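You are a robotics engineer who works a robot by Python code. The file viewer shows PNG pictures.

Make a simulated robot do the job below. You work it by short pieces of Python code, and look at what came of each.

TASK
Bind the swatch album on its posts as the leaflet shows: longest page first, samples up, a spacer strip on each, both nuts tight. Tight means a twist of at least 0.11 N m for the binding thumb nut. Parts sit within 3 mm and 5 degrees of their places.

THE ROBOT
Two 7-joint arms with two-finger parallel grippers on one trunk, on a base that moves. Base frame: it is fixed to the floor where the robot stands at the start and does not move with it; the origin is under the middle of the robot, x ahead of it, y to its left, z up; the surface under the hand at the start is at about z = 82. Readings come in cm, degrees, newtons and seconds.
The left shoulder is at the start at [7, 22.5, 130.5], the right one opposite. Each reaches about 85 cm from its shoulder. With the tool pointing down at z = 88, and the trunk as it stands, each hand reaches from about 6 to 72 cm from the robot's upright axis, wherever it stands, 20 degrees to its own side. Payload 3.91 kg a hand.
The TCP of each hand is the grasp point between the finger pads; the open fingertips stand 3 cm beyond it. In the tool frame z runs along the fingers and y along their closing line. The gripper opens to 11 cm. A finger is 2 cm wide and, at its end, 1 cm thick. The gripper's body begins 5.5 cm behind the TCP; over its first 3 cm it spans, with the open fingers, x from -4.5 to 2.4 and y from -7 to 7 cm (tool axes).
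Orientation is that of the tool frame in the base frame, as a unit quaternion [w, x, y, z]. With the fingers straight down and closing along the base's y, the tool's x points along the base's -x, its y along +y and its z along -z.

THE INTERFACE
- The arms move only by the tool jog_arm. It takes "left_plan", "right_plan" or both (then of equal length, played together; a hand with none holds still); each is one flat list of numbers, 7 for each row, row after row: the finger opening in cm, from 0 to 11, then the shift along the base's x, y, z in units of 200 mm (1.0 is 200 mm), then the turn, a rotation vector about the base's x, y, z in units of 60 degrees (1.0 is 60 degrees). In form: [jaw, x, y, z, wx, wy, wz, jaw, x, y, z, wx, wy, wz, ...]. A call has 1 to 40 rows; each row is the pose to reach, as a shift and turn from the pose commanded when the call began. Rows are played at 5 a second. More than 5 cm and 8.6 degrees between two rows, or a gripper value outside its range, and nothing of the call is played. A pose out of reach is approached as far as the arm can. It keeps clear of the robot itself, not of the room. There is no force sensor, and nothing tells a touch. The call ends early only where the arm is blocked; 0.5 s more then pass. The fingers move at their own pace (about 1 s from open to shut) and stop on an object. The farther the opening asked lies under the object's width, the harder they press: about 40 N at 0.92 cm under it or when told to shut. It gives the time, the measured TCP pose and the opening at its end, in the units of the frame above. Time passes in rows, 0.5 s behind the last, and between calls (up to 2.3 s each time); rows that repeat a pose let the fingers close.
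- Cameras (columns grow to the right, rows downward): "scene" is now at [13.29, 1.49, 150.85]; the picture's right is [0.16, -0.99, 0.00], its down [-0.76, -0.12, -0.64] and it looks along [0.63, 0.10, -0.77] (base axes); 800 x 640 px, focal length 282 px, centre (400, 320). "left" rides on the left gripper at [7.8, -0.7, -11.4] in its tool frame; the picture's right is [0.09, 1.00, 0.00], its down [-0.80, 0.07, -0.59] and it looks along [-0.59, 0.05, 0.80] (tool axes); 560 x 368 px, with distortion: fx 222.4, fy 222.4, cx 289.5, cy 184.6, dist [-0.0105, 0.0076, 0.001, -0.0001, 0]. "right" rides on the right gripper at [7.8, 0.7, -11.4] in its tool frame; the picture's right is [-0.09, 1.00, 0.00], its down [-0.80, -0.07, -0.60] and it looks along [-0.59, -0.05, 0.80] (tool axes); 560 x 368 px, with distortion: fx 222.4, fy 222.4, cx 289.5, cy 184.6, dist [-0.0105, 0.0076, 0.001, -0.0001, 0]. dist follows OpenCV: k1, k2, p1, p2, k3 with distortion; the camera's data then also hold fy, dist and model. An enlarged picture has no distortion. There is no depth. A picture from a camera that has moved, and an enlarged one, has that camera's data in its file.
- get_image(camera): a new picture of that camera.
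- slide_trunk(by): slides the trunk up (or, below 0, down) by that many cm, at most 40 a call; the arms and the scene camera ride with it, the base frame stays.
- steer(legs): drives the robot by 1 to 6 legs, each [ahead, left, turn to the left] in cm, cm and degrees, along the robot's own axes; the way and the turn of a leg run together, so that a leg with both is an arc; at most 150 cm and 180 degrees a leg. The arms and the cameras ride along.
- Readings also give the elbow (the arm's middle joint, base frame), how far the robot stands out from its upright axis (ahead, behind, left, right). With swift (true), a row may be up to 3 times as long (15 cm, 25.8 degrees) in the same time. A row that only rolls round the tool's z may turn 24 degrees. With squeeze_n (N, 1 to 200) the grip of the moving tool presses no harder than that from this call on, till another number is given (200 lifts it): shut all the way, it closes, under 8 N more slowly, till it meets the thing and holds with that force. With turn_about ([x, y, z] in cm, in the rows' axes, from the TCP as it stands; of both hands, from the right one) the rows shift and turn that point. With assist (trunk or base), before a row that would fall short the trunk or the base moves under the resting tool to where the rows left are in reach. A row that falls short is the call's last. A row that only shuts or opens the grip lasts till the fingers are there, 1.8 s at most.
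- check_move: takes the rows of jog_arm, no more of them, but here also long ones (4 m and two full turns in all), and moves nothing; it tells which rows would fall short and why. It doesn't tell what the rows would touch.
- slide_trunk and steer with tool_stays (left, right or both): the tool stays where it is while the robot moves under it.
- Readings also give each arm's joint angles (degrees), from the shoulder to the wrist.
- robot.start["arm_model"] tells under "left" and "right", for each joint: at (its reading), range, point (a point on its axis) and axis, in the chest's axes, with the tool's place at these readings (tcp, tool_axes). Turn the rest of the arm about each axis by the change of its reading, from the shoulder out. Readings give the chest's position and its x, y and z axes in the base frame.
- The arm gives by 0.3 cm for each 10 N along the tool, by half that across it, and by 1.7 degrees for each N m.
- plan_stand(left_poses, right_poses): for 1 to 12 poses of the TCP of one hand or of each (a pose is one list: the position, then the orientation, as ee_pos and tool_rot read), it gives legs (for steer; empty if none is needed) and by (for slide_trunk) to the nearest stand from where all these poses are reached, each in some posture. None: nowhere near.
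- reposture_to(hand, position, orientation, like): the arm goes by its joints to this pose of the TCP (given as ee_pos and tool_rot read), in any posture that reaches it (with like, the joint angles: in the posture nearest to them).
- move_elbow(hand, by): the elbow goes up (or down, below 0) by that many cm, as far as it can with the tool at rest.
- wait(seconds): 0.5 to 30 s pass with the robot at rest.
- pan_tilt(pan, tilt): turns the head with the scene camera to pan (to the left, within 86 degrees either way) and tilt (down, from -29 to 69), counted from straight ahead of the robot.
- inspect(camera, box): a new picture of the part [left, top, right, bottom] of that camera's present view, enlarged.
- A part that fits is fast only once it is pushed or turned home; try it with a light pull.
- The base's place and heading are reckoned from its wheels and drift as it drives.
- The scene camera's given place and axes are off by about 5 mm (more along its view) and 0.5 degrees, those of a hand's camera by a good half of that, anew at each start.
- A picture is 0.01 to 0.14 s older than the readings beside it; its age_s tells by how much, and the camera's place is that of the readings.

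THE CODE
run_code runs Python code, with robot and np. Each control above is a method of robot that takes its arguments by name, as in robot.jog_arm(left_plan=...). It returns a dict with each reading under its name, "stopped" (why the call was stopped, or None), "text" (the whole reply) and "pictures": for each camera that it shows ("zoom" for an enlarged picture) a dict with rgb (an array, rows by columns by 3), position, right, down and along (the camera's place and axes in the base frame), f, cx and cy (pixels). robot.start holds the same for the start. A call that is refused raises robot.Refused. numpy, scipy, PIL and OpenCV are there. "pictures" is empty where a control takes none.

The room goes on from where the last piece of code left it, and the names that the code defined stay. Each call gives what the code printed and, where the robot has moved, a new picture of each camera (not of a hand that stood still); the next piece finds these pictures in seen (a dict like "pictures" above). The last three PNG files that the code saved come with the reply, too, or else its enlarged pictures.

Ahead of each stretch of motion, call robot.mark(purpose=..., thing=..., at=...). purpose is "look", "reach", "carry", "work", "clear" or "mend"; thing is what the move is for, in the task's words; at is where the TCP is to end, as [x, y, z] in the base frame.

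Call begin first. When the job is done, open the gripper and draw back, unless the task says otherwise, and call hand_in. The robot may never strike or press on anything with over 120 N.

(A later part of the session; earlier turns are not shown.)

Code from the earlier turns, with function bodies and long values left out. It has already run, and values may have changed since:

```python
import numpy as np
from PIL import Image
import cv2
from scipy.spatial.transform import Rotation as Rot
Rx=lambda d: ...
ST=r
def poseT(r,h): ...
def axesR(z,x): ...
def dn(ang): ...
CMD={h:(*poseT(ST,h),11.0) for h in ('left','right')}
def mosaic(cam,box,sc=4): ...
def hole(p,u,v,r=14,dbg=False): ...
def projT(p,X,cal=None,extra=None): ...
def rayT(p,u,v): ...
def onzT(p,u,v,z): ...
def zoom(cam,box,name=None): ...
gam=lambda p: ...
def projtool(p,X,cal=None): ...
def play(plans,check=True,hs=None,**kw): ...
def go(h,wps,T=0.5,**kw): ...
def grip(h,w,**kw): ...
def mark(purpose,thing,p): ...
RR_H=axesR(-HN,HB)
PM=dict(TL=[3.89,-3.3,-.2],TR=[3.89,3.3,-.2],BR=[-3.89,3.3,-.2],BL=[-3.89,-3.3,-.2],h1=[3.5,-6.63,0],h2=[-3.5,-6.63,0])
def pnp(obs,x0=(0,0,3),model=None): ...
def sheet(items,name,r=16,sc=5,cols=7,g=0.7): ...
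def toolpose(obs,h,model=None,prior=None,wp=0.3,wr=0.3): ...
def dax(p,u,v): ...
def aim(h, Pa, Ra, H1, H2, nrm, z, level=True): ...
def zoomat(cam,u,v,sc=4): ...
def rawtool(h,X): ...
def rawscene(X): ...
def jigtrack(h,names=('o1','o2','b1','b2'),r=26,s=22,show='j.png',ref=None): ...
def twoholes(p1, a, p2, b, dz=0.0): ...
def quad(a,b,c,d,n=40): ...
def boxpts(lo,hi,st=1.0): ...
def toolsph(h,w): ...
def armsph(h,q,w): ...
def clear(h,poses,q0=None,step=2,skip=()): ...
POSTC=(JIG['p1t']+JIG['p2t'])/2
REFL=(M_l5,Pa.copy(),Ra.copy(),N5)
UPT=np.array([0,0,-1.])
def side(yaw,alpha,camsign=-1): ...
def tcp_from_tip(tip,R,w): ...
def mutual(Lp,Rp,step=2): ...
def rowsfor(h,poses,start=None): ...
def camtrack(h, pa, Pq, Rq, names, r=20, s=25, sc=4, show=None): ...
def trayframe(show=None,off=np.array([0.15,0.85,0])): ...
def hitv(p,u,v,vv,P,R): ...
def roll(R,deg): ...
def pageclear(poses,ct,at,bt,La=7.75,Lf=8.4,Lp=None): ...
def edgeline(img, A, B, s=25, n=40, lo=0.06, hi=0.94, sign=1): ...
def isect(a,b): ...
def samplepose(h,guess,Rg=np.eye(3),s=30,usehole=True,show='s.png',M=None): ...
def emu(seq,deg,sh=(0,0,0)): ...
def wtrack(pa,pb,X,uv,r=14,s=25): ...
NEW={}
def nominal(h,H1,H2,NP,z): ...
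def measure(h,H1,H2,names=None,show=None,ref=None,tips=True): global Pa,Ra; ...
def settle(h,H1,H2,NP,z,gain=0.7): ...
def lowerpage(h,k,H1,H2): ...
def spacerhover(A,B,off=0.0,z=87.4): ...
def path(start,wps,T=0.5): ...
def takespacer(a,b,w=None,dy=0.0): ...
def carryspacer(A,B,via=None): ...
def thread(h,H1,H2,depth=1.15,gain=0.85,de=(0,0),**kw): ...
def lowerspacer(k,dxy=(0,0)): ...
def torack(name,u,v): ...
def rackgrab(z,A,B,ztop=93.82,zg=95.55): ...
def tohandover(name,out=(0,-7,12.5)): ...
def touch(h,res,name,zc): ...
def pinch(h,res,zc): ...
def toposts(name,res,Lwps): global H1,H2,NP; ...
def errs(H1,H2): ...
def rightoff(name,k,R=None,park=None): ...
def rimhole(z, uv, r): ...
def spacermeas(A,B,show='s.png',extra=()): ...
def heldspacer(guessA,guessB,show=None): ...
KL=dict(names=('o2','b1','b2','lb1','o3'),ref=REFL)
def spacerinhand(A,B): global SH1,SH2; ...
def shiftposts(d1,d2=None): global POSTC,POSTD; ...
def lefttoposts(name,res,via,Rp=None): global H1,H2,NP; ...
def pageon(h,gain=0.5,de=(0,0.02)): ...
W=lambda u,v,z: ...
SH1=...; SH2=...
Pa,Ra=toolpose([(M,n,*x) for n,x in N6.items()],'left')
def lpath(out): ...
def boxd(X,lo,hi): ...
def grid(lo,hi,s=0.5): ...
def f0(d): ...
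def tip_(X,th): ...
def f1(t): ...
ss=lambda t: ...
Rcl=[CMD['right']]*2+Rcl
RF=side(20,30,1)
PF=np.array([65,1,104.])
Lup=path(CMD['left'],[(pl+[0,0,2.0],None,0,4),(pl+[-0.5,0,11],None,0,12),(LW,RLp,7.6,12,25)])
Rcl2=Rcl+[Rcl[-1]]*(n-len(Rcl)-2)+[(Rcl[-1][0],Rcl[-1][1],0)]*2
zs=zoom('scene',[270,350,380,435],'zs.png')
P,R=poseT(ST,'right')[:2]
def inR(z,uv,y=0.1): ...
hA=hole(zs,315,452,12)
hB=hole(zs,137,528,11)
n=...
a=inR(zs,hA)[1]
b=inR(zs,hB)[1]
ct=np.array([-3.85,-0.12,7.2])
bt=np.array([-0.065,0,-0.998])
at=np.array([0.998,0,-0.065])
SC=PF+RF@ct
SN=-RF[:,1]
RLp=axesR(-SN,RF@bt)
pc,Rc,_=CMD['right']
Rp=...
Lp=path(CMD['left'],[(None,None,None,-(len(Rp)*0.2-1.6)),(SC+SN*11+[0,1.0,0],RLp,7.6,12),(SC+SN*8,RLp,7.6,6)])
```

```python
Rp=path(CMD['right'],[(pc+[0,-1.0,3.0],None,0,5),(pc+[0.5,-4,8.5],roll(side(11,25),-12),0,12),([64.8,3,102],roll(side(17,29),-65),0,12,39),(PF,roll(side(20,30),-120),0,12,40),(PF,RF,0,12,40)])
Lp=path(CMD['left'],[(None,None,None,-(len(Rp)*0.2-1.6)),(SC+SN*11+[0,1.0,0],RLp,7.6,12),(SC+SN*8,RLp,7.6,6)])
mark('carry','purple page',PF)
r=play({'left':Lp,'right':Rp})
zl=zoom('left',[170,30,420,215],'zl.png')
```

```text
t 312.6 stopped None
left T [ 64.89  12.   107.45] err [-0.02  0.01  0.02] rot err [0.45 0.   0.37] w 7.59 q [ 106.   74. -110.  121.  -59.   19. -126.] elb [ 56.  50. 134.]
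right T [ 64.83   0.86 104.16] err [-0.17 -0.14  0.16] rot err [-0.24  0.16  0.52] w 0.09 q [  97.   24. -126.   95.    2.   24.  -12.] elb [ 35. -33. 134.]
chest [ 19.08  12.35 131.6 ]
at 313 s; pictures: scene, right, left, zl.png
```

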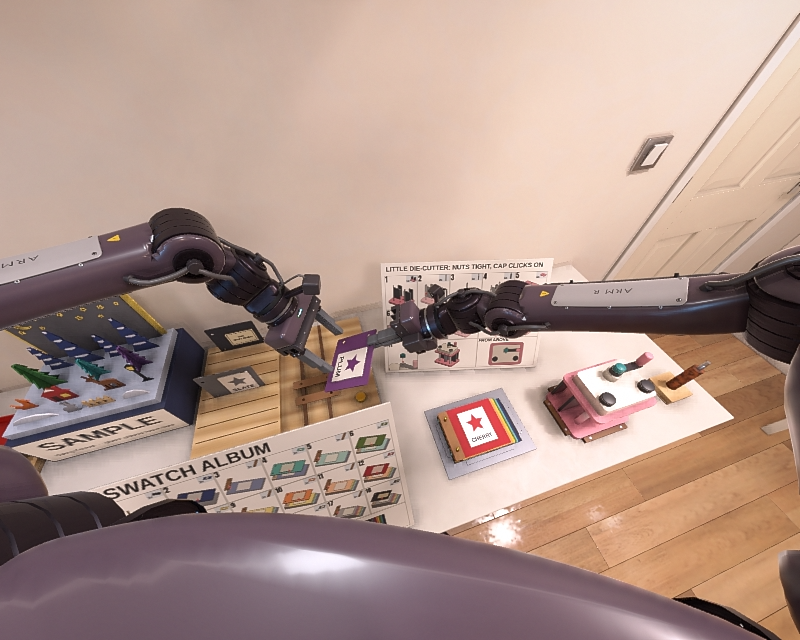

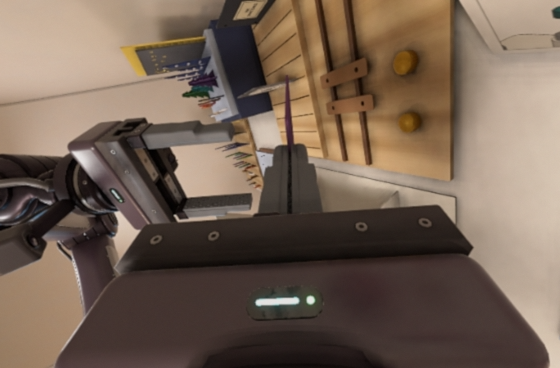

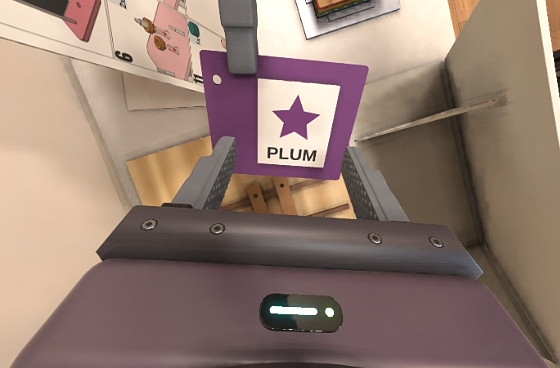

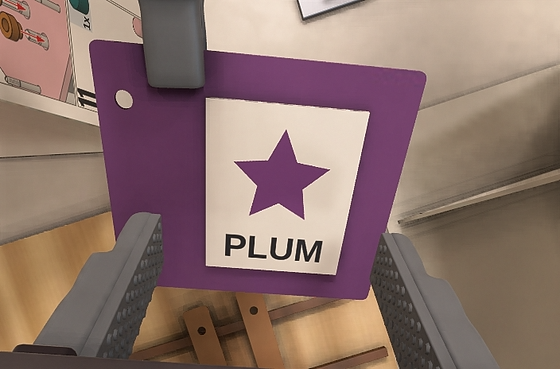

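```python
t0,R0=pnp([(zl,'TL',206,98),(zl,'TR',370,111),(zl,'BR',336,275),(zl,'BL',205,266),(zl,'h1',124,99)],np.array([0,0.3,8.]))
res=samplepose('left',t0,R0,s=12)
```

```text
pose in tool [-0.02  0.42  8.03] deg [ 0.48 -0.63 -0.25] res 2.2
pose in tool [0.02 0.4  7.95] deg [ 0.45 -0.03 -0.18] res 0.6
hole off [3.19 1.86]
inliers [np.float64(0.92), np.float64(1.0), np.float64(1.0), np.float64(1.0)]
pose in tool [0.02 0.4  7.95] deg [ 0.47 -0.03 -0.17] res 0.6
at 313 s; pictures: s.png
```

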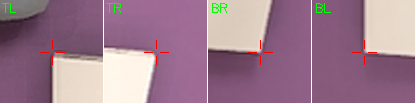

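```python
t_,R_=res;it=[]
for n in ('TL','TR','BR','BL','h1'):
    X=t_+R_@np.array(PM[n]);z=zoomat('left',*rawtool('left',X),6);it.append((n,z,*projtool(z,X)[0]))
sheet(it,'s.png',r=40,sc=3,cols=5)
```

```text
at 313 s; pictures: s.png
```

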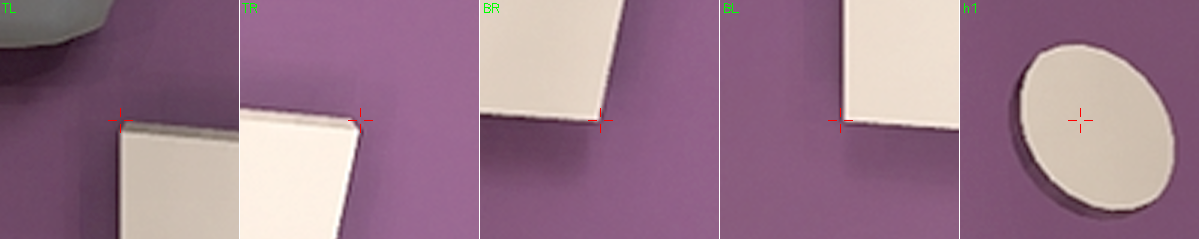

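```python
def samplepose2(h,guess,Rg=np.eye(3),s=12,show='s.png'):
    t_=np.array(guess,float);R_=Rg;N4=('TL','TR','BR','BL')
    uv=np.array([rawtool(h,t_+R_@np.array(PM[n])) for n in N4+('h1',)]);lo=uv.min(0)-16;hi=np.minimum(uv.max(0)+16,[559,215])
    M=mosaic(h,[max(0,lo[0]),max(0,lo[1]),hi[0],hi[1]],4)
    img=cv2.GaussianBlur(np.asarray(M['rgb']).min(2).astype(np.float32),(0,0),0.9)
    C=projtool(M,np.array([t_+R_@np.array(PM[n]) for n in N4]))
    L=[edgeline(img,C[i],C[(i+1)%4],s=s) for i in range(4)];ob=[(M,n,*isect(L[i-1],L[i])) for i,n in enumerate(N4)]
    X=t_+R_@np.array(PM['h1']);z=zoomat(h,*rawtool(h,X),6);uv=projtool(z,X)[0];rr=np.linalg.norm(projtool(z,X+[0,.4,0])[0]-uv)
    ob.append((z,'h1',*rimhole(z,hole(z,*uv,rr),rr)));best=None
    for dl in (0,0.2*3.9/(11.4+t_[2])):
        m=dict(PM);m['TL']=[3.89+dl,-3.3,-0.2];m['TR']=[3.89+dl,3.3,-0.2];t,R=pnp(ob,t_,m)
        e=sum(np.sum(((projtool(p,R@np.array(m[n])+t)[0]-(u,v))/p['f']*1000)**2) for p,n,u,v in ob)
        if best is None or e<best[0]: best=(e,t,R,dl)
    print('side strip',round(best[3],3),'inliers',[round(float(l[2]),2) for l in L])
    if show: sheet([(n,p,u,v) for p,n,u,v in ob],show,r=36,sc=2,cols=len(ob))
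    return best[1],best[2]
res=samplepose2('left',*res)
```

```text
pose in tool [-0.01  0.41  8.03] deg [ 0.09 -0.44 -0.28] res 1.2
pose in tool [-0.04  0.41  8.04] deg [-0.03  0.02 -0.22] res 0.9
side strip 0.04 inliers [0.97, 1.0, 1.0, 1.0]
at 313 s; pictures: s.png
```

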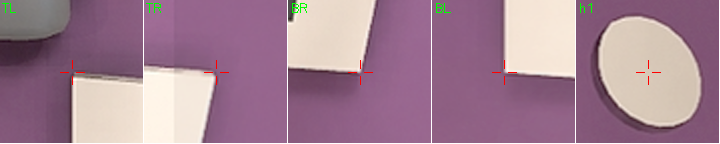

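```python
def touch(h,res,name,zc):
    t_,R_=res;p0,R0,w0=CMD[h];R1=R0@Rot.from_rotvec(0.6*Rot.from_matrix(R_).as_rotvec()).as_matrix()
    p1=p0+R0@(t_*[1,0.8,1])-R1[:,2]*zc
    mark('reach',name+', by its sample',p1)
    go(h,[(p1-R1[:,2]*1.0,R1,7.6,7),(p1,R1,7.6,2.5)])
    return samplepose2(h,[0,0,3.0],s=22)
def pinch(h,res,zc):
    p0,R0,w0=CMD[h];dz=float(np.clip(res[0][2]-zc,0,0.3))
    if dz>0.02:
        p1=p0+R0@np.array([0,0,dz]);play({h:[(p1,R0,w0)]},check=False)
    grip(h,0,squeeze_n=14)
    return samplepose2(h,[res[0][0],0,3.0],s=14)
res=touch('left',res,'purple page',2.85)
```

```text
t 314.4 stopped None
left T [ 63.81   9.68 103.1 ] err [ 0.08 -0.03  0.19] rot err [ 0.31 -0.15  0.2 ] w 7.59 q [ 100.   69. -112.  120.  -52.   13. -125.] elb [ 58.  48. 133.]
chest [ 19.09  12.33 131.6 ]
pose in tool [-0.    0.18  2.99] deg [-0.2  -0.2  -0.33] res 1.8
pose in tool [-0.04  0.18  2.99] deg [-0.33  0.26 -0.24] res 1.5
side strip 0.054 inliers [0.95, 1.0, 1.0, 1.0]
at 314 s; pictures: scene, left, s.png
```

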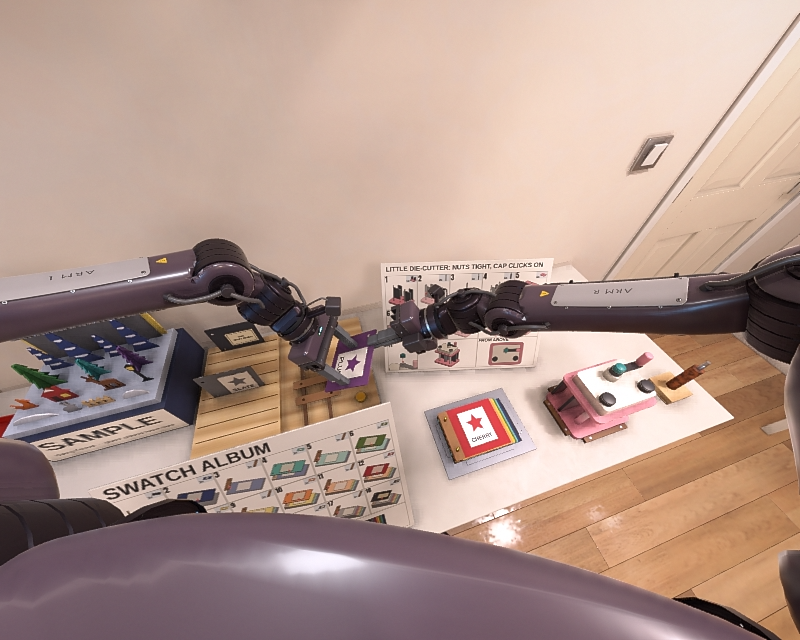

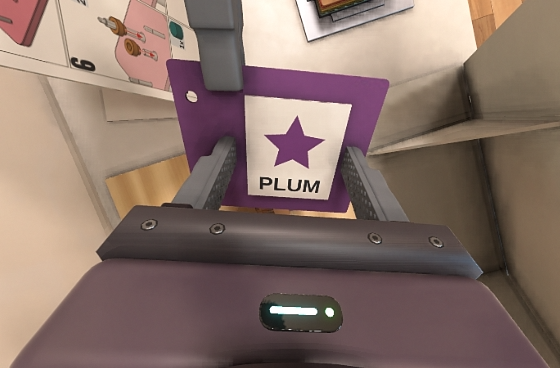

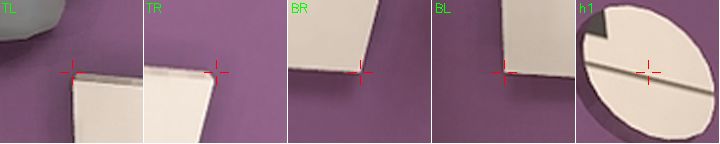

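```python
zr=zoom('right',[240,85,335,225],'zr.png')
```

```text
at 314 s; pictures: zr.png
```

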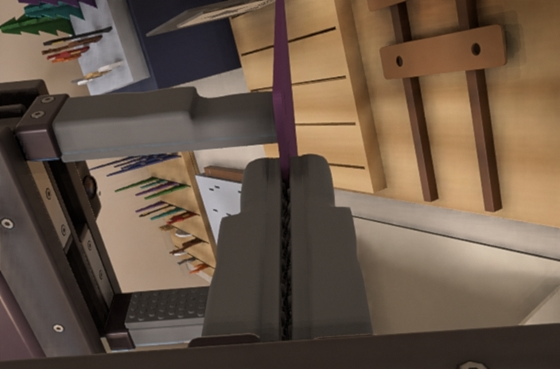

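```python
p0,R0,w0=CMD['left'];play({'left':[(p0+R0@np.array([0,0.12,0.05]),R0,w0)]},check=False)
grip('left',0,squeeze_n=14)
res=samplepose2('left',[0,0,2.97],s=14)
```

```text
t 314.8 stopped None
left T [ 63.82   9.58 102.9 ] err [ 0.2  -0.15  0.04] rot err [ 0.22 -0.16  0.38] w 7.57 q [ 100.   69. -112.  120.  -52.   12. -125.] elb [ 58.  48. 133.]
chest [ 19.09  12.33 131.6 ]
t 316.2 stopped None
left T [ 63.77   9.72 102.93] err [ 0.15 -0.01  0.07] rot err [-0.1  -0.09  0.29] w 6.56 q [  99.   70. -112.  121.  -52.   12. -125.] elb [ 58.  49. 133.]
chest [ 19.08  12.34 131.6 ]
pose in tool [-0.01 -0.01  2.98] deg [-0.18  0.34 -0.21] res 1.7
pose in tool [-0.04 -0.01  2.99] deg [-0.31  0.8  -0.12] res 1.5
side strip 0.054 inliers [0.97, 1.0, 1.0, 1.0]
at 316 s; pictures: scene, left, s.png
```

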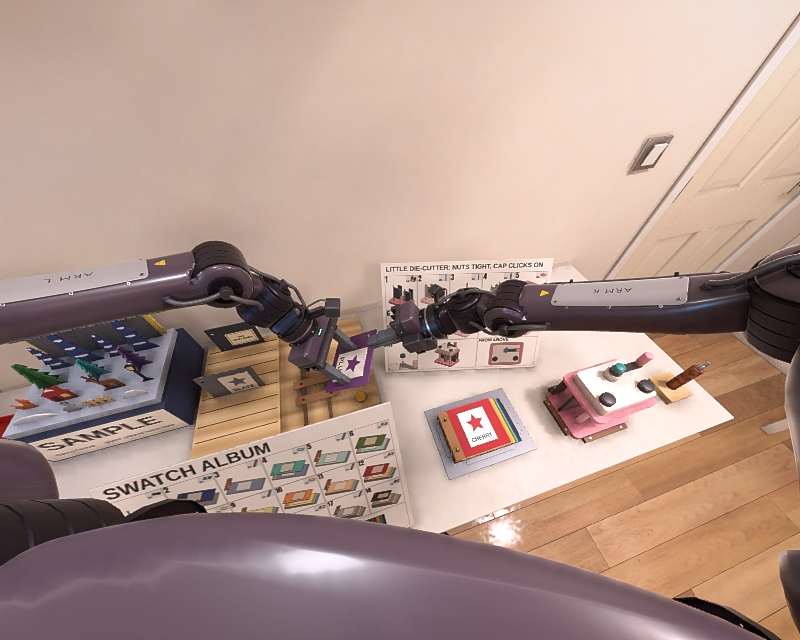

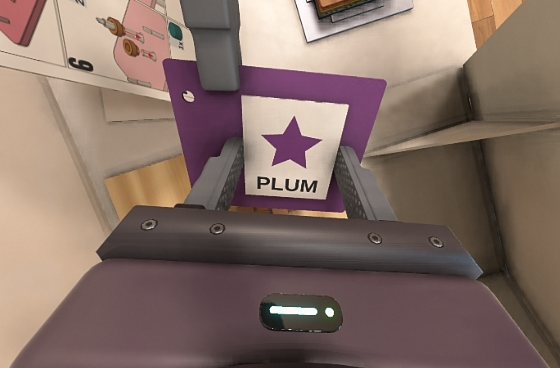

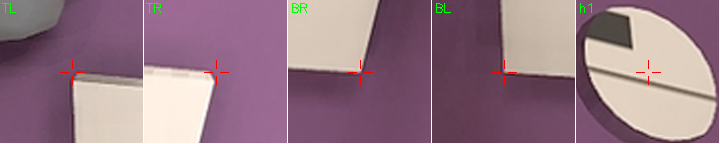

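```python
t_,R_=res;H1=t_+R_@np.array(PM['h1']);H2=t_+R_@np.array(PM['h2']);NP=UPT
pg,Rg=nominal('left',H1,H2,NP,POSTC[2]+0.85);print(pg)
pr,Rr_,_=CMD['right'];st=(pr,Rr_,1.6)
Rp=path(st,[(pr-Rr_[:,2]*4.0,None,1.6,8),([58,-14,110],None,5,20),([47,-33,110],RR_H,8,20,35)])
via=[(None,None,0,-1.2),([61,1,102.5],Rx(-12)@dn(-60),0,12,34),([52,-13,98],dn(-12),0,14,34)]
Lp=path(CMD['left'],via+[(pg+[0,0,2.2],Rg,0,12,30),(pg,Rg,0,3.5)])
clear('left',Lp,skip=('posts',));clear('right',Rp);pageclear(Lp,np.array([0,0,3.]),np.array([0,-1.,0]),np.array([1.,0,0]),Lf=5.4);mutual(Lp,Rp)
G=np.array([[x,y,3] for x in np.linspace(-5.5,5.5,7) for y in np.linspace(-7.8,5.4,8)]);dd=[]
for i,(p,R,w) in enumerate(Lp):
    a=Rp[min(i,len(Rp)-1)];S=toolsph('right',a[2]);Y=a[0]+S[:,:3]@a[1].T;X=p+G@R.T;dd.append((np.linalg.norm(X[:,None]-Y[None],axis=2)-S[None,:,3]).min())
print(np.round(dd,1))
```

```text
[ 47.39 -16.2   90.99]
left 31 rows; ikerr 0.0 joint margin (6, 5) {'leaf1': (4.2, 'box', 18)} q end [  79.  -12. -106.   71.  -74.   -6.   19.]
right 20 rows; ikerr 0.0 joint margin (0, 3) {} q end [ 141.   92. -145.  116.  -49.   22. -119.]
page {'leaf1': (7.8, 15), 'posts': (1.0, 30), 'z': (6.0, 30)}
arm to arm (6.5, 'finger', 'finger', 0)
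[ 1.4  2.1  3.4  5.4  8.3 11.9 15.3 17.7 18.9 19.1 19.1 19.3 19.7 20.3 21.2 21.9 22.5 22.8 22.8 22.1 21.  19.7 18.8 18.5 19.  19.7 20.5 21.2 21.8
 22.2 22.3]
at 316 s; pictures: none, as the robot has not moved
```

```python
mark('carry','purple page',pg-[0,0,3])
grip('right',1.6)
r=play({'left':Lp,'right':Rp})
if r:
    t2,R2=samplepose2('left',t_,R_,s=10);H1=t2+R2@np.array(PM['h1']);H2=t2+R2@np.array(PM['h2'])
    measure('left',H1,H2,show='j.png')
```

```text
t 317.2 stopped None
right T [ 64.78   0.99 104.15] err [-0.22 -0.01  0.15] rot err [-0.19 -0.06  0.41] w 1.56 q [  97.   24. -126.   95.    2.   24.  -12.] elb [ 35. -33. 133.]
chest [ 19.1   12.32 131.6 ]
t 324.5 stopped None
left T [ 47.67 -16.32  91.11] err [ 0.28 -0.12  0.12] rot err [ 0.34 -0.03  0.13] w 6.52 q [  86.  -13. -113.   75.  -68.    2.   25.] elb [ 57.   9. 128.]
right T [ 46.71 -33.18 110.07] err [-0.29 -0.18  0.07] rot err [-0.4   0.23 -0.09] w 7.95 q [ 120.   92. -122.  118.  -50.   22. -118.] elb [  2. -38. 131.]
chest [ 18.79  11.8  131.43]
pose in tool [-0.05 -0.01  2.99] deg [-0.12  0.82 -0.11] res 0.8
pose in tool [-0.09 -0.02  3.  ] deg [-0.26  1.27 -0.03] res 1.4
side strip 0 inliers [1.0, 0.93, 1.0, 1.0]
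tool by jig [ 47.54 -16.23  90.93] minus cmd [ 0.15 -0.03 -0.06] [0.52 0.05 0.11] res 0.4
['o2', 'b1', 'b2'] holes minus posts [0.04 0.05 0.95] [0.03 0.04 0.86]
at 324 s; pictures: scene, right, left, s.png, j.png, tips.png
```

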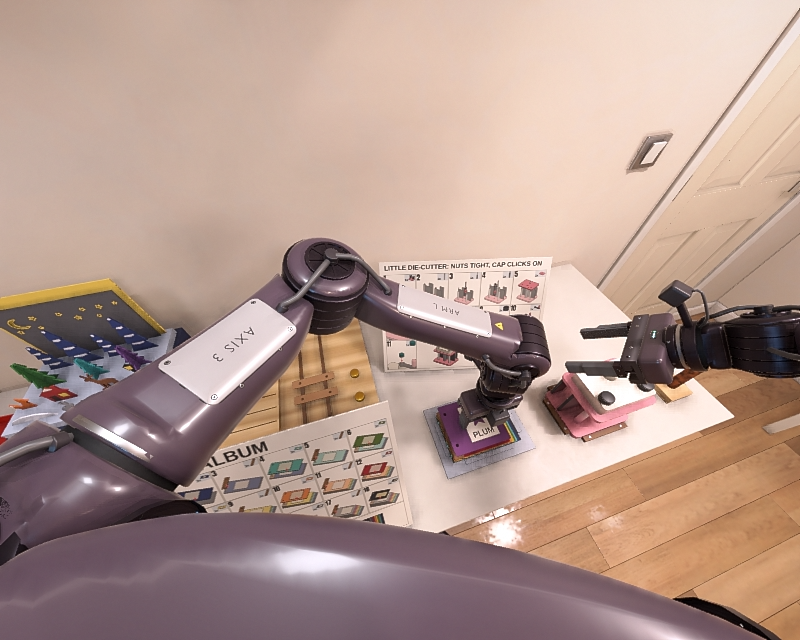

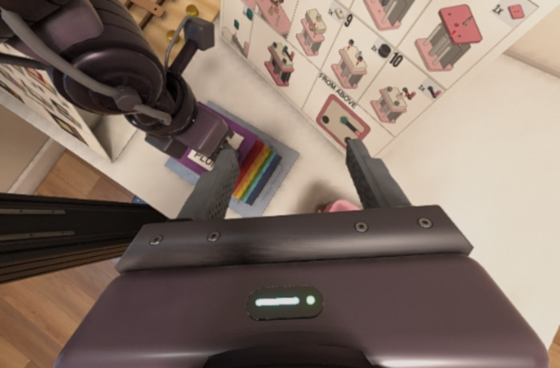

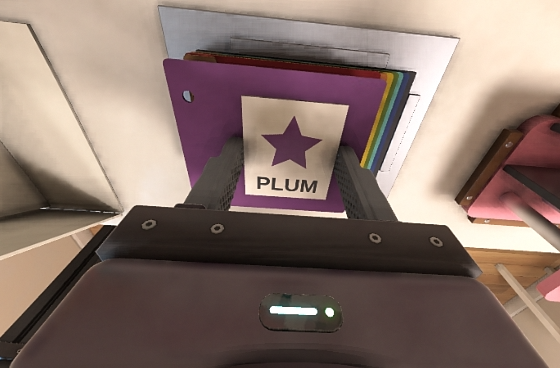

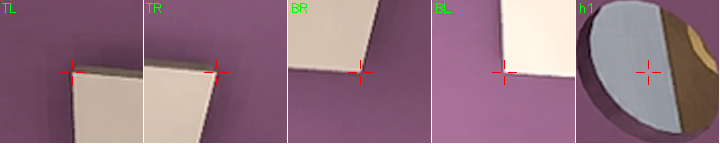

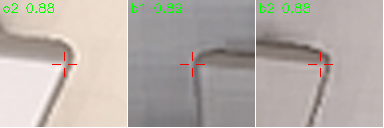

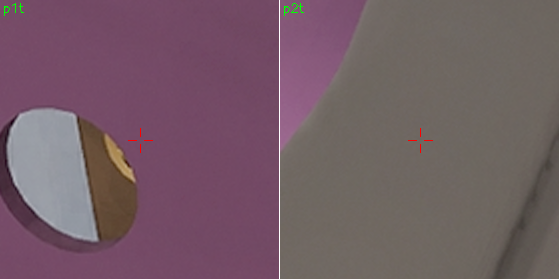

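```python
measure('left',H1,H2,names=('o1','o2','b1','b2'),ref=REFL,show='j.png',tips=False)
zc=zoom('scene',[425,405,485,465],'c.png')
```

```text
tool by jig [ 47.54 -16.17  90.87] minus cmd [ 0.15  0.03 -0.12] [ 0.36  0.02 -0.09] res 0.2
['b1', 'b2'] holes minus posts [0.07 0.1  0.87] [0.06 0.11 0.78]
at 324 s; pictures: j.png, c.png
```

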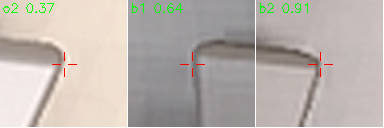

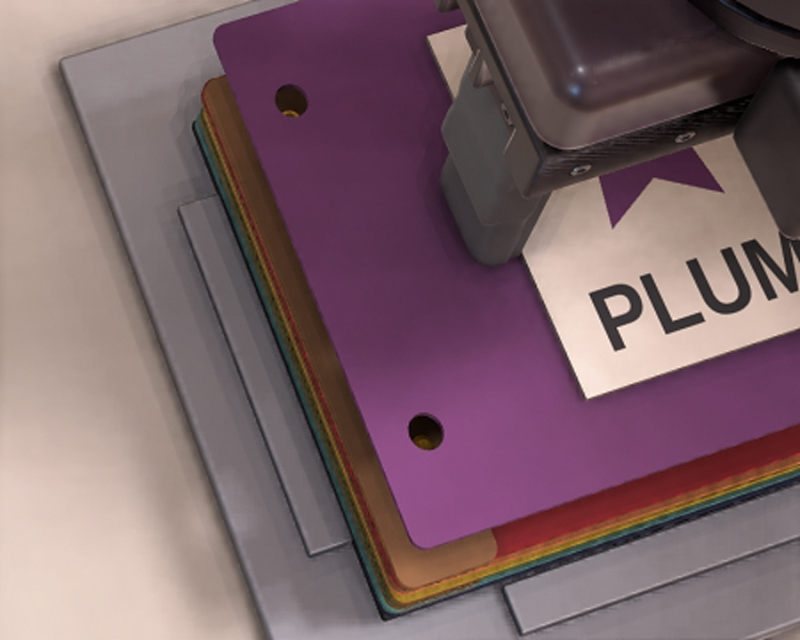

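```python
measure('left',H1,H2,tips=False)
mark('carry','purple page',CMD['left'][0]-[0,0,2.2])
settle('left',H1,H2,NP,POSTC[2]+0.40,0.6);measure('left',H1,H2,show=None)
def sceneholes(z1,z2,guess,name='c.png',box=[425,405,485,465],r=17):
    zc=zoom('scene',box);ims=[]
    for (u,v),zz in zip(guess,(z1,z2)):
        hc=rimhole(zc,hole(zc,u,v,r),r);Hh=onzT(zc,*hc,zz);pt=projT(zc,np.r_[Hh[:2],87.08])[0]
        u0,v0=int(hc[0])-28,int(hc[1])-28
        im=gam(np.asarray(zc['rgb'])[v0:v0+56,u0:u0+56],0.6) if False else (255*(np.asarray(zc['rgb'])[v0:v0+56,u0:u0+56]/255.)**0.6).astype(np.uint8)
        im=cv2.resize(im,None,fx=8,fy=8,interpolation=cv2.INTER_CUBIC)
        for rad,col in ((0.25,(255,0,0)),):
            C=projT(zc,np.array([[Hh[0]+rad*np.cos(t),Hh[1]+rad*np.sin(t),87.0] for t in np.linspace(0,6.28,24)]))
            for c in C: cv2.circle(im,(int((c[0]-u0+.5)*8),int((c[1]-v0+.5)*8)),1,col,-1)
        cv2.drawMarker(im,(int((pt[0]-u0+.5)*8),int((pt[1]-v0+.5)*8)),(255,0,0),cv2.MARKER_CROSS,14,1)
        e=projT(zc,np.array([np.r_[Hh[:2],87.08]+[0.1,0,0],np.r_[Hh[:2],87.08]+[0,0.1,0]]))-pt
        print('hole',Hh.round(2),'0.1u,0.1v px',(e*8).round(0).tolist());ims.append(im)
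    Image.fromarray(np.hstack(ims)).save(name);return zc
zc=sceneholes((Pa+Ra@H1)[2],(Pa+Ra@H2)[2],[(288,108),(422,438)])
```

```text
tool by jig [ 47.54 -16.23  90.93] minus cmd [ 0.15 -0.03 -0.06] [0.52 0.05 0.11] res 0.4
['o2', 'b1', 'b2'] holes minus posts [0.04 0.05 0.95] [0.03 0.04 0.86]
step [-0.03 -0.01 -0.44]
t 325.2 stopped None
left T [ 47.45 -16.22  90.6 ] err [ 0.09 -0.    0.05] rot err [0.22 0.38 0.18] w 6.52 q [  85.  -13. -113.   75.  -67.    1.   25.] elb [ 57.   9. 128.]
chest [ 18.78  11.79 131.43]
tool by jig [ 47.47 -16.23  90.55] minus cmd [ 0.11 -0.01  0.  ] [0.43 0.43 0.21] res 0.6
['o2', 'b1', 'b2'] holes minus posts [-0.05  0.04  0.5 ] [-0.06  0.03  0.46]
hole [50.95 -9.63 87.58] 0.1u,0.1v px [[-15.0, -35.0], [-34.0, 11.0]]
hole [43.96 -9.52 87.53] 0.1u,0.1v px [[-17.0, -40.0], [-36.0, 13.0]]
at 325 s; pictures: scene, left, tips.png, c.png
```

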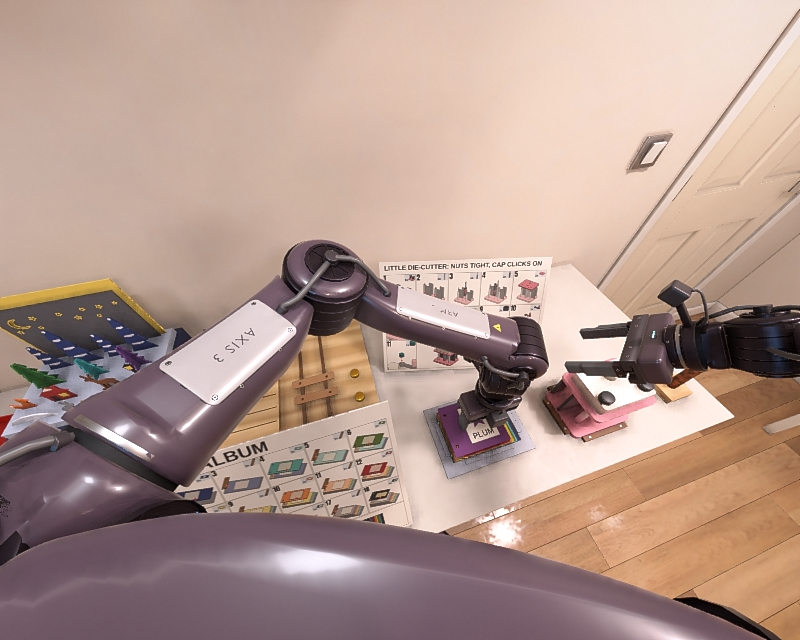

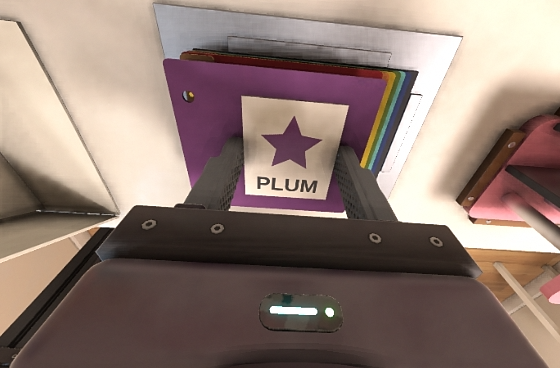

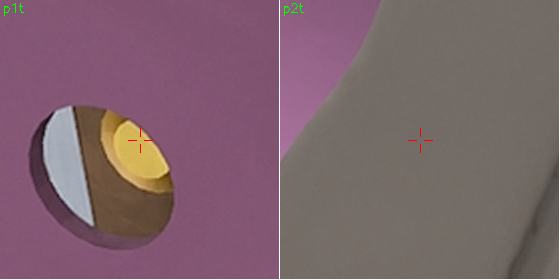

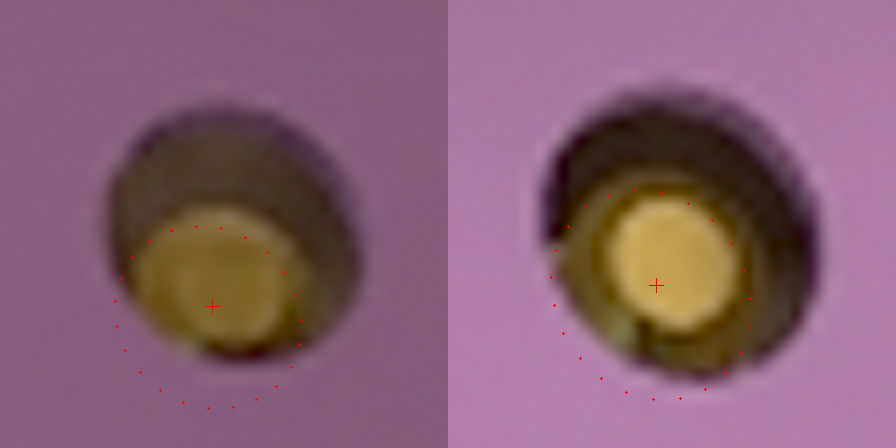

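```python
thread('left',H1,H2,de=(0.015,0.015),gain=0.75);zoom('scene',[420,390,520,470],'c.png');
```

```text
t 327.6 stopped None
left T [ 47.51 -16.49  89.04] err [ 0.11 -0.24  0.12] rot err [0.08 0.05 0.07] w 4.72 q [  83.  -14. -115.   73.  -66.    0.   24.] elb [ 56.   9. 127.]
chest [ 18.77  11.78 131.43]
tool by jig [ 47.47 -16.34  88.83] minus cmd [ 0.08 -0.09 -0.08] [0.06 0.04 0.3 ] res 1.1
['o2', 'b1', 'b2'] holes minus posts [-0.04 -0.08 -1.23] [-0.06 -0.11 -1.32]
at 330 s; pictures: scene, left, tips.png, c.png
```

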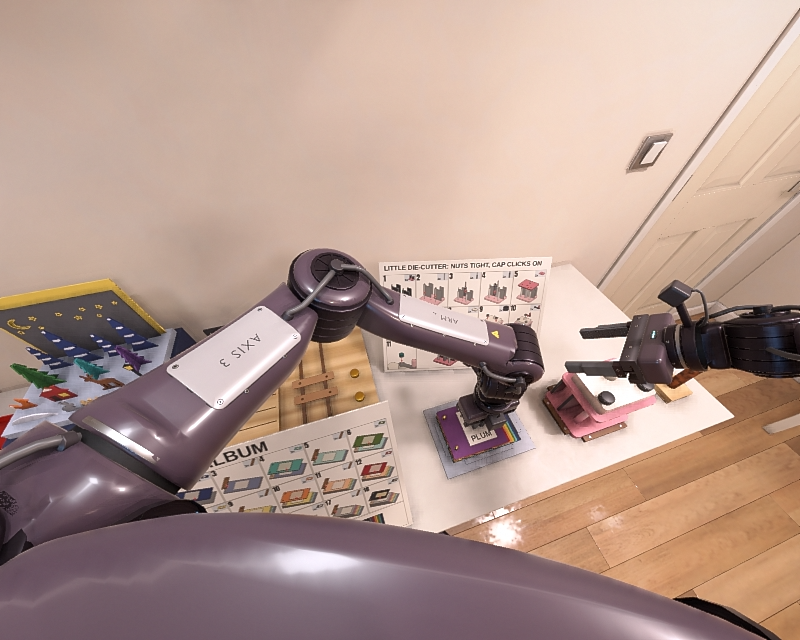

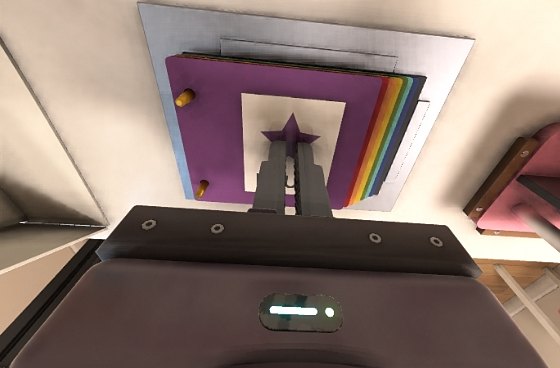

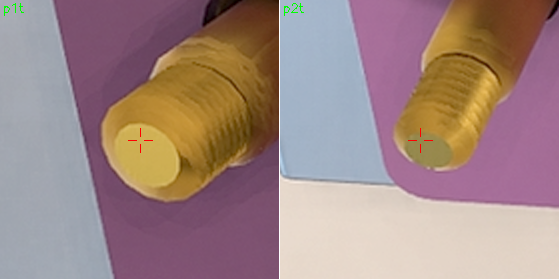

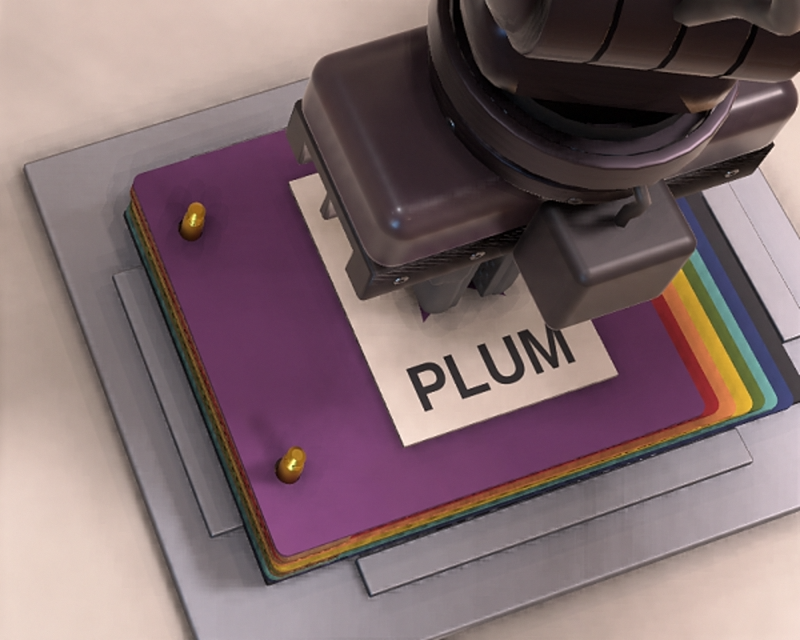

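```python
zs=zoom('scene',[280,350,380,430],'zs.png');print(ST['left_width'])
```

```text
4.72
at 330 s; pictures: zs.png
```

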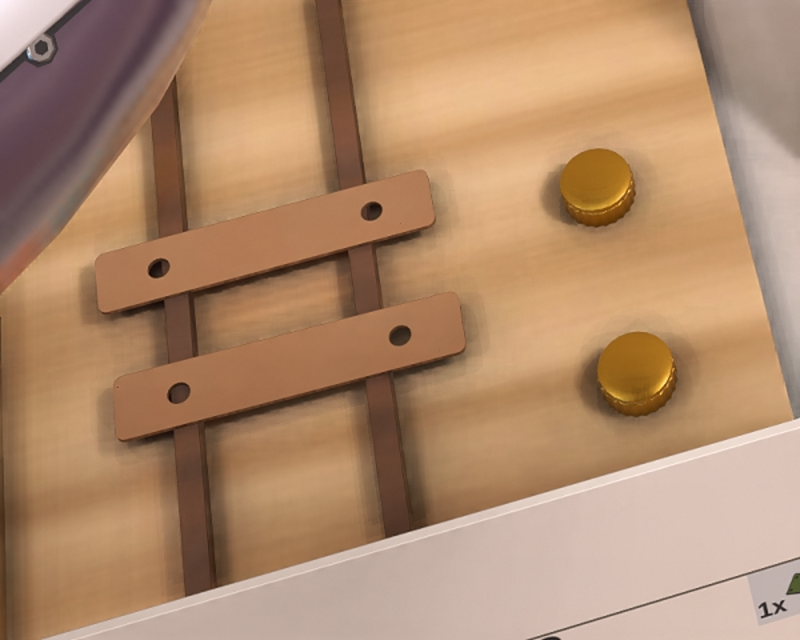

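```python
for n,uv in [('s7L',(179,392)),('s7R',(400,335)),('s8L',(158,268)),('s8R',(371,210))]:
    NEW[n]=onzT(zs,*hole(zs,*uv,12),83.74);print(n,NEW[n])
for uv in [(597,181),(636,367)]: print('nut',onzT(zs,*uv,83.85))
A,B=NEW['s7L'],NEW['s7R'];sh,sR=spacerhover(A,B,0,z=87.5);sh=sh-[0.1,0,0]
pc=CMD['left'][0];mark('reach','spacer strip',sh-[0,0,1.2])
Lp=path(CMD['left'],[(pc+[0,0,4.5],None,0,10),([58,-6,99],dn(25),2,20),([67,10,97],dn(70),3.2,20),(sh+[0,-0.5,2.8],sR,3.2,16),(sh,sR,3.2,4)])
clear('left',Lp,skip=('posts',));r=play({'left':Lp})
if r: a,b,ex=spacermeas(A,B)
```

```text
s7L [67.11 22.02 83.74]
s7R [66.92 15.04 83.74]
s8L [71.73 22.25 83.74]
s8R [71.67 15.27 83.74]
nut [70.39  7.83 83.85]
nut [63.46  8.01 83.85]
left 22 rows; ikerr 0.0 joint margin (9, 5) {} q end [  81.   57. -113.  103.  -60.  -12.   69.]
t 335.7 stopped None
left T [66.95 18.27 87.55] err [ 0.04 -0.26  0.05] rot err [-0.07  0.09 -0.01] w 3.21 q [  84.   56. -118.  104.  -59.  -11.   71.] elb [ 62.  43. 129.]
chest [ 18.93  12.06 131.6 ]
holes in tool [3.62 0.01 3.68] [-3.38  0.    3.68] []
at 336 s; pictures: scene, left, s.png
```

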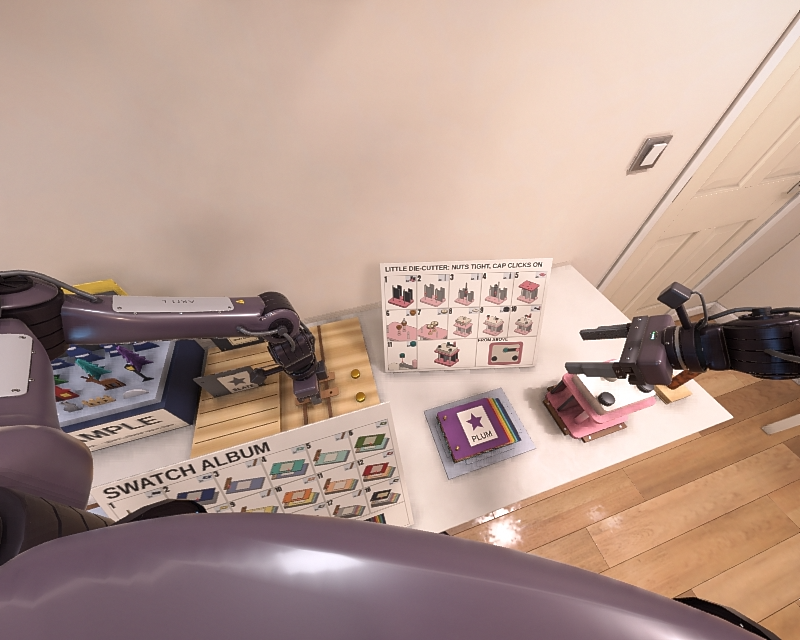

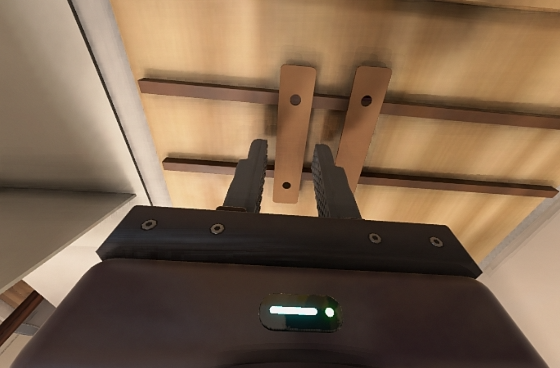

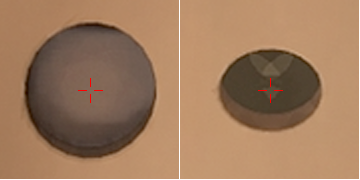

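```python
SA,SB=takespacer(a,b)
if 2.0<ST['left_width']<2.3: carryspacer(SA,SB,via=[([66,5,97],dn(55),0,20),([56,-9,97],dn(12),0,20)])
```

```text
t 336.9 stopped None
left T [67.07 18.43 86.3 ] err [ 0.15 -0.1  -0.04] rot err [-0.07  0.09 -0.01] w 3.21 q [  85.   54. -120.  103.  -56.  -10.   71.] elb [ 62.  42. 129.]
chest [ 18.9   12.07 131.49]
t 338.6 stopped None
left T [67.02 18.47 86.28] err [ 0.11 -0.06 -0.06] rot err [ 0.07 -0.09 -0.01] w 2.14 q [  84.   54. -120.  103.  -56.  -11.   71.] elb [ 62.  42. 129.]
chest [ 18.89  12.07 131.49]
held 2.14 [ 3.58 -0.03  2.43] [-3.42 -0.01  2.43]
left 22 rows; ikerr 0.0 joint margin (15, 5) {} q end [  89.   -4. -117.   92.  -63.   -2.   31.]
t 343.8 stopped None
left T [47.48 -9.71 90.29] err [ 0.11 -0.12 -0.06] rot err [0.24 0.1  0.28] w 2.14 q [  89.   -4. -117.   92.  -63.   -2.   32.] elb [ 60.  13. 130.]
chest [ 18.92  11.91 131.4 ]
held 2.14 [ 3.58 -0.02  2.42] [-3.42 -0.01  2.42]
tool by jig [47.46 -9.64 90.25] minus cmd [ 0.09 -0.06 -0.09] [0.4  0.23 0.25] res 0.8
['o2', 'b1', 'b2', 'lb1', 'o3'] holes minus posts [-0.    0.01  0.73] [-0.02 -0.02  0.77]
at 344 s; pictures: scene, left, j.png, tips.png
```

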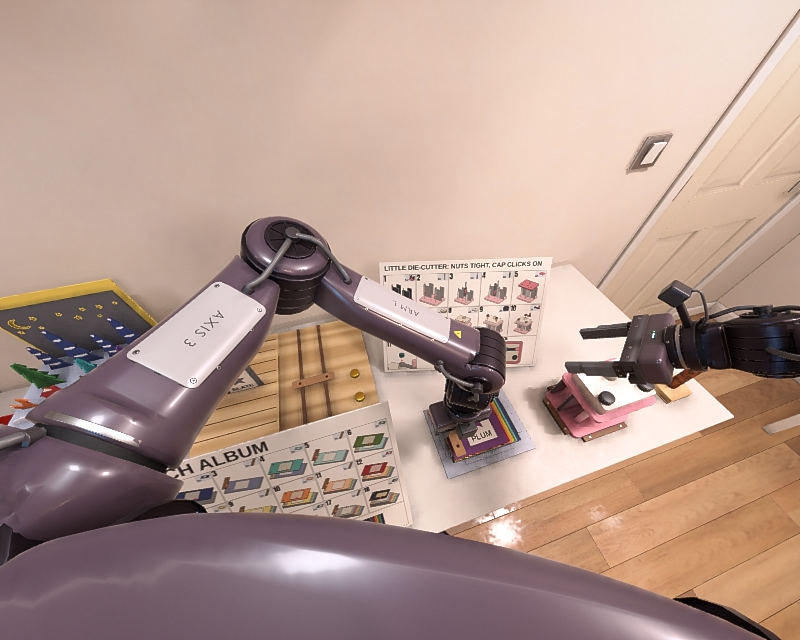

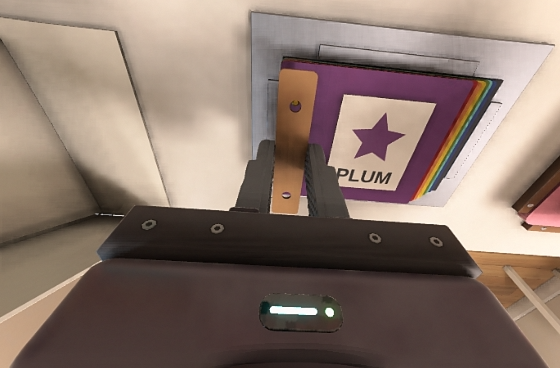

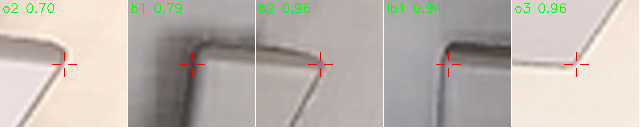

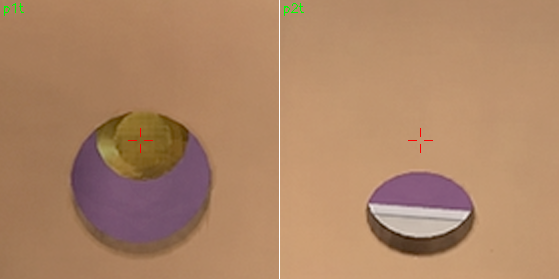

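```python
mark('carry','spacer strip',CMD['left'][0]-[0,0,1.5])
thread('left',SH1,SH2,depth=0.78,**KL);zoom('scene',[420,390,520,470],'c.png');print(Pa[2]-2.94)
```

```text
t 345.5 stopped None
left T [47.5  -9.65 88.79] err [ 0.12 -0.07 -0.03] rot err [0.12 0.11 0.5 ] w 2.14 q [  87.   -4. -118.   91.  -62.   -3.   31.] elb [ 60.  12. 129.]
chest [ 18.92  11.87 131.4 ]
tool by jig [47.5  -9.56 88.85] minus cmd [0.12 0.02 0.03] [0.34 0.12 0.34] res 0.6
['b1', 'b2', 'lb1'] holes minus posts [ 0.04  0.1  -0.67] [ 0.03  0.06 -0.65]
85.90968906375785
at 345 s; pictures: scene, left, tips.png, c.png
```

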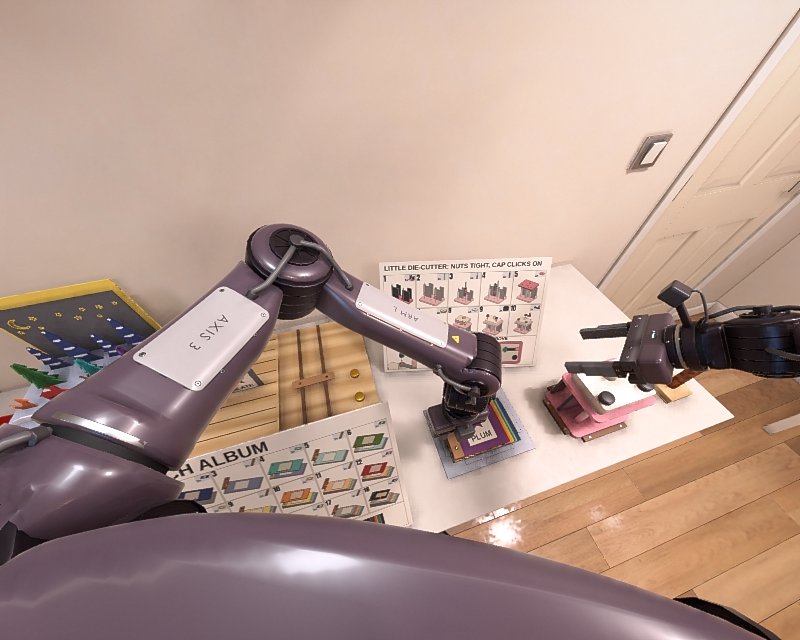

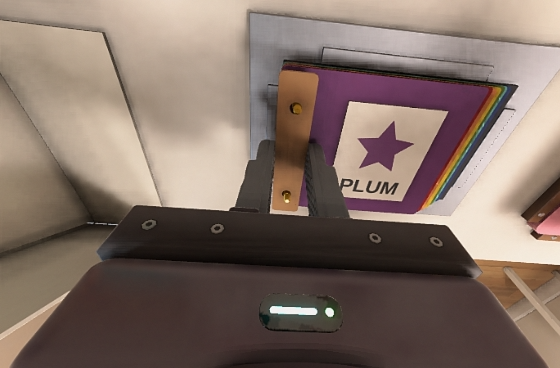

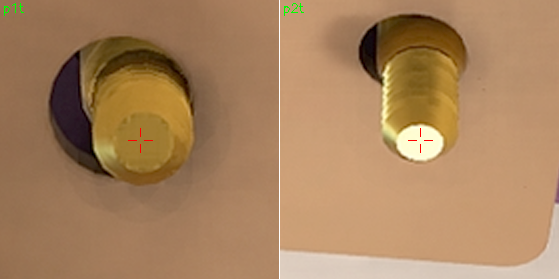

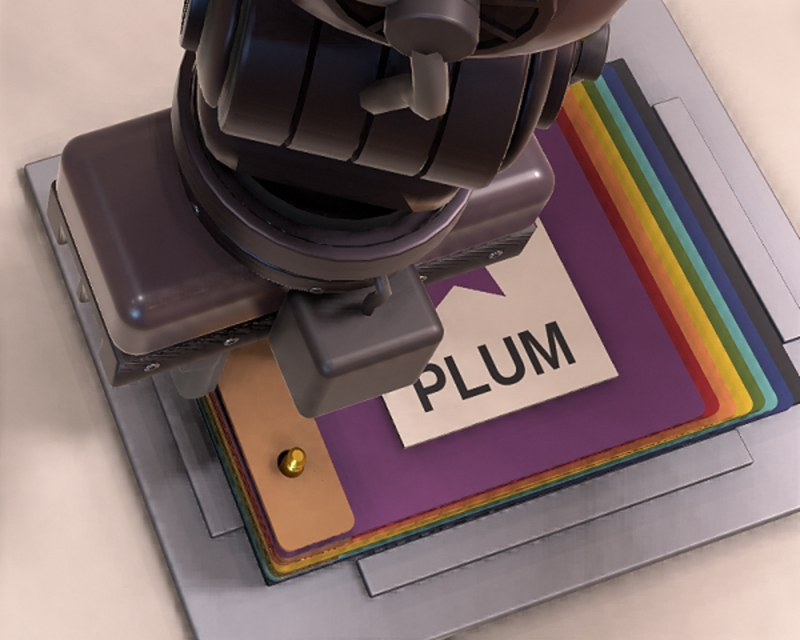

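```python
lowerspacer(6,(-0.03,-0.06))
zoom('left',[220,30,400,215],'c.png')
zs=zoom('scene',[185,310,285,410],'zs.png')
```

```text
down 0.17968906375786275
t 346.2 stopped None
left T [47.43 -9.67 88.84] err [ 0.08 -0.03  0.2 ] rot err [ 0.15  0.45 -0.07] w 2.14 q [  87.   -4. -118.   91.  -62.   -3.   30.] elb [ 60.  12. 129.]
chest [ 18.87  11.88 131.4 ]
t 347.2 stopped None
left T [47.48 -9.59 88.66] err [0.13 0.04 0.02] rot err [0.12 0.11 0.16] w 3.03 q [  87.   -4. -119.   91.  -62.   -3.   30.] elb [ 60.  12. 129.]
chest [ 18.92  11.9  131.4 ]
at 347 s; pictures: scene, left, c.png, zs.png
```

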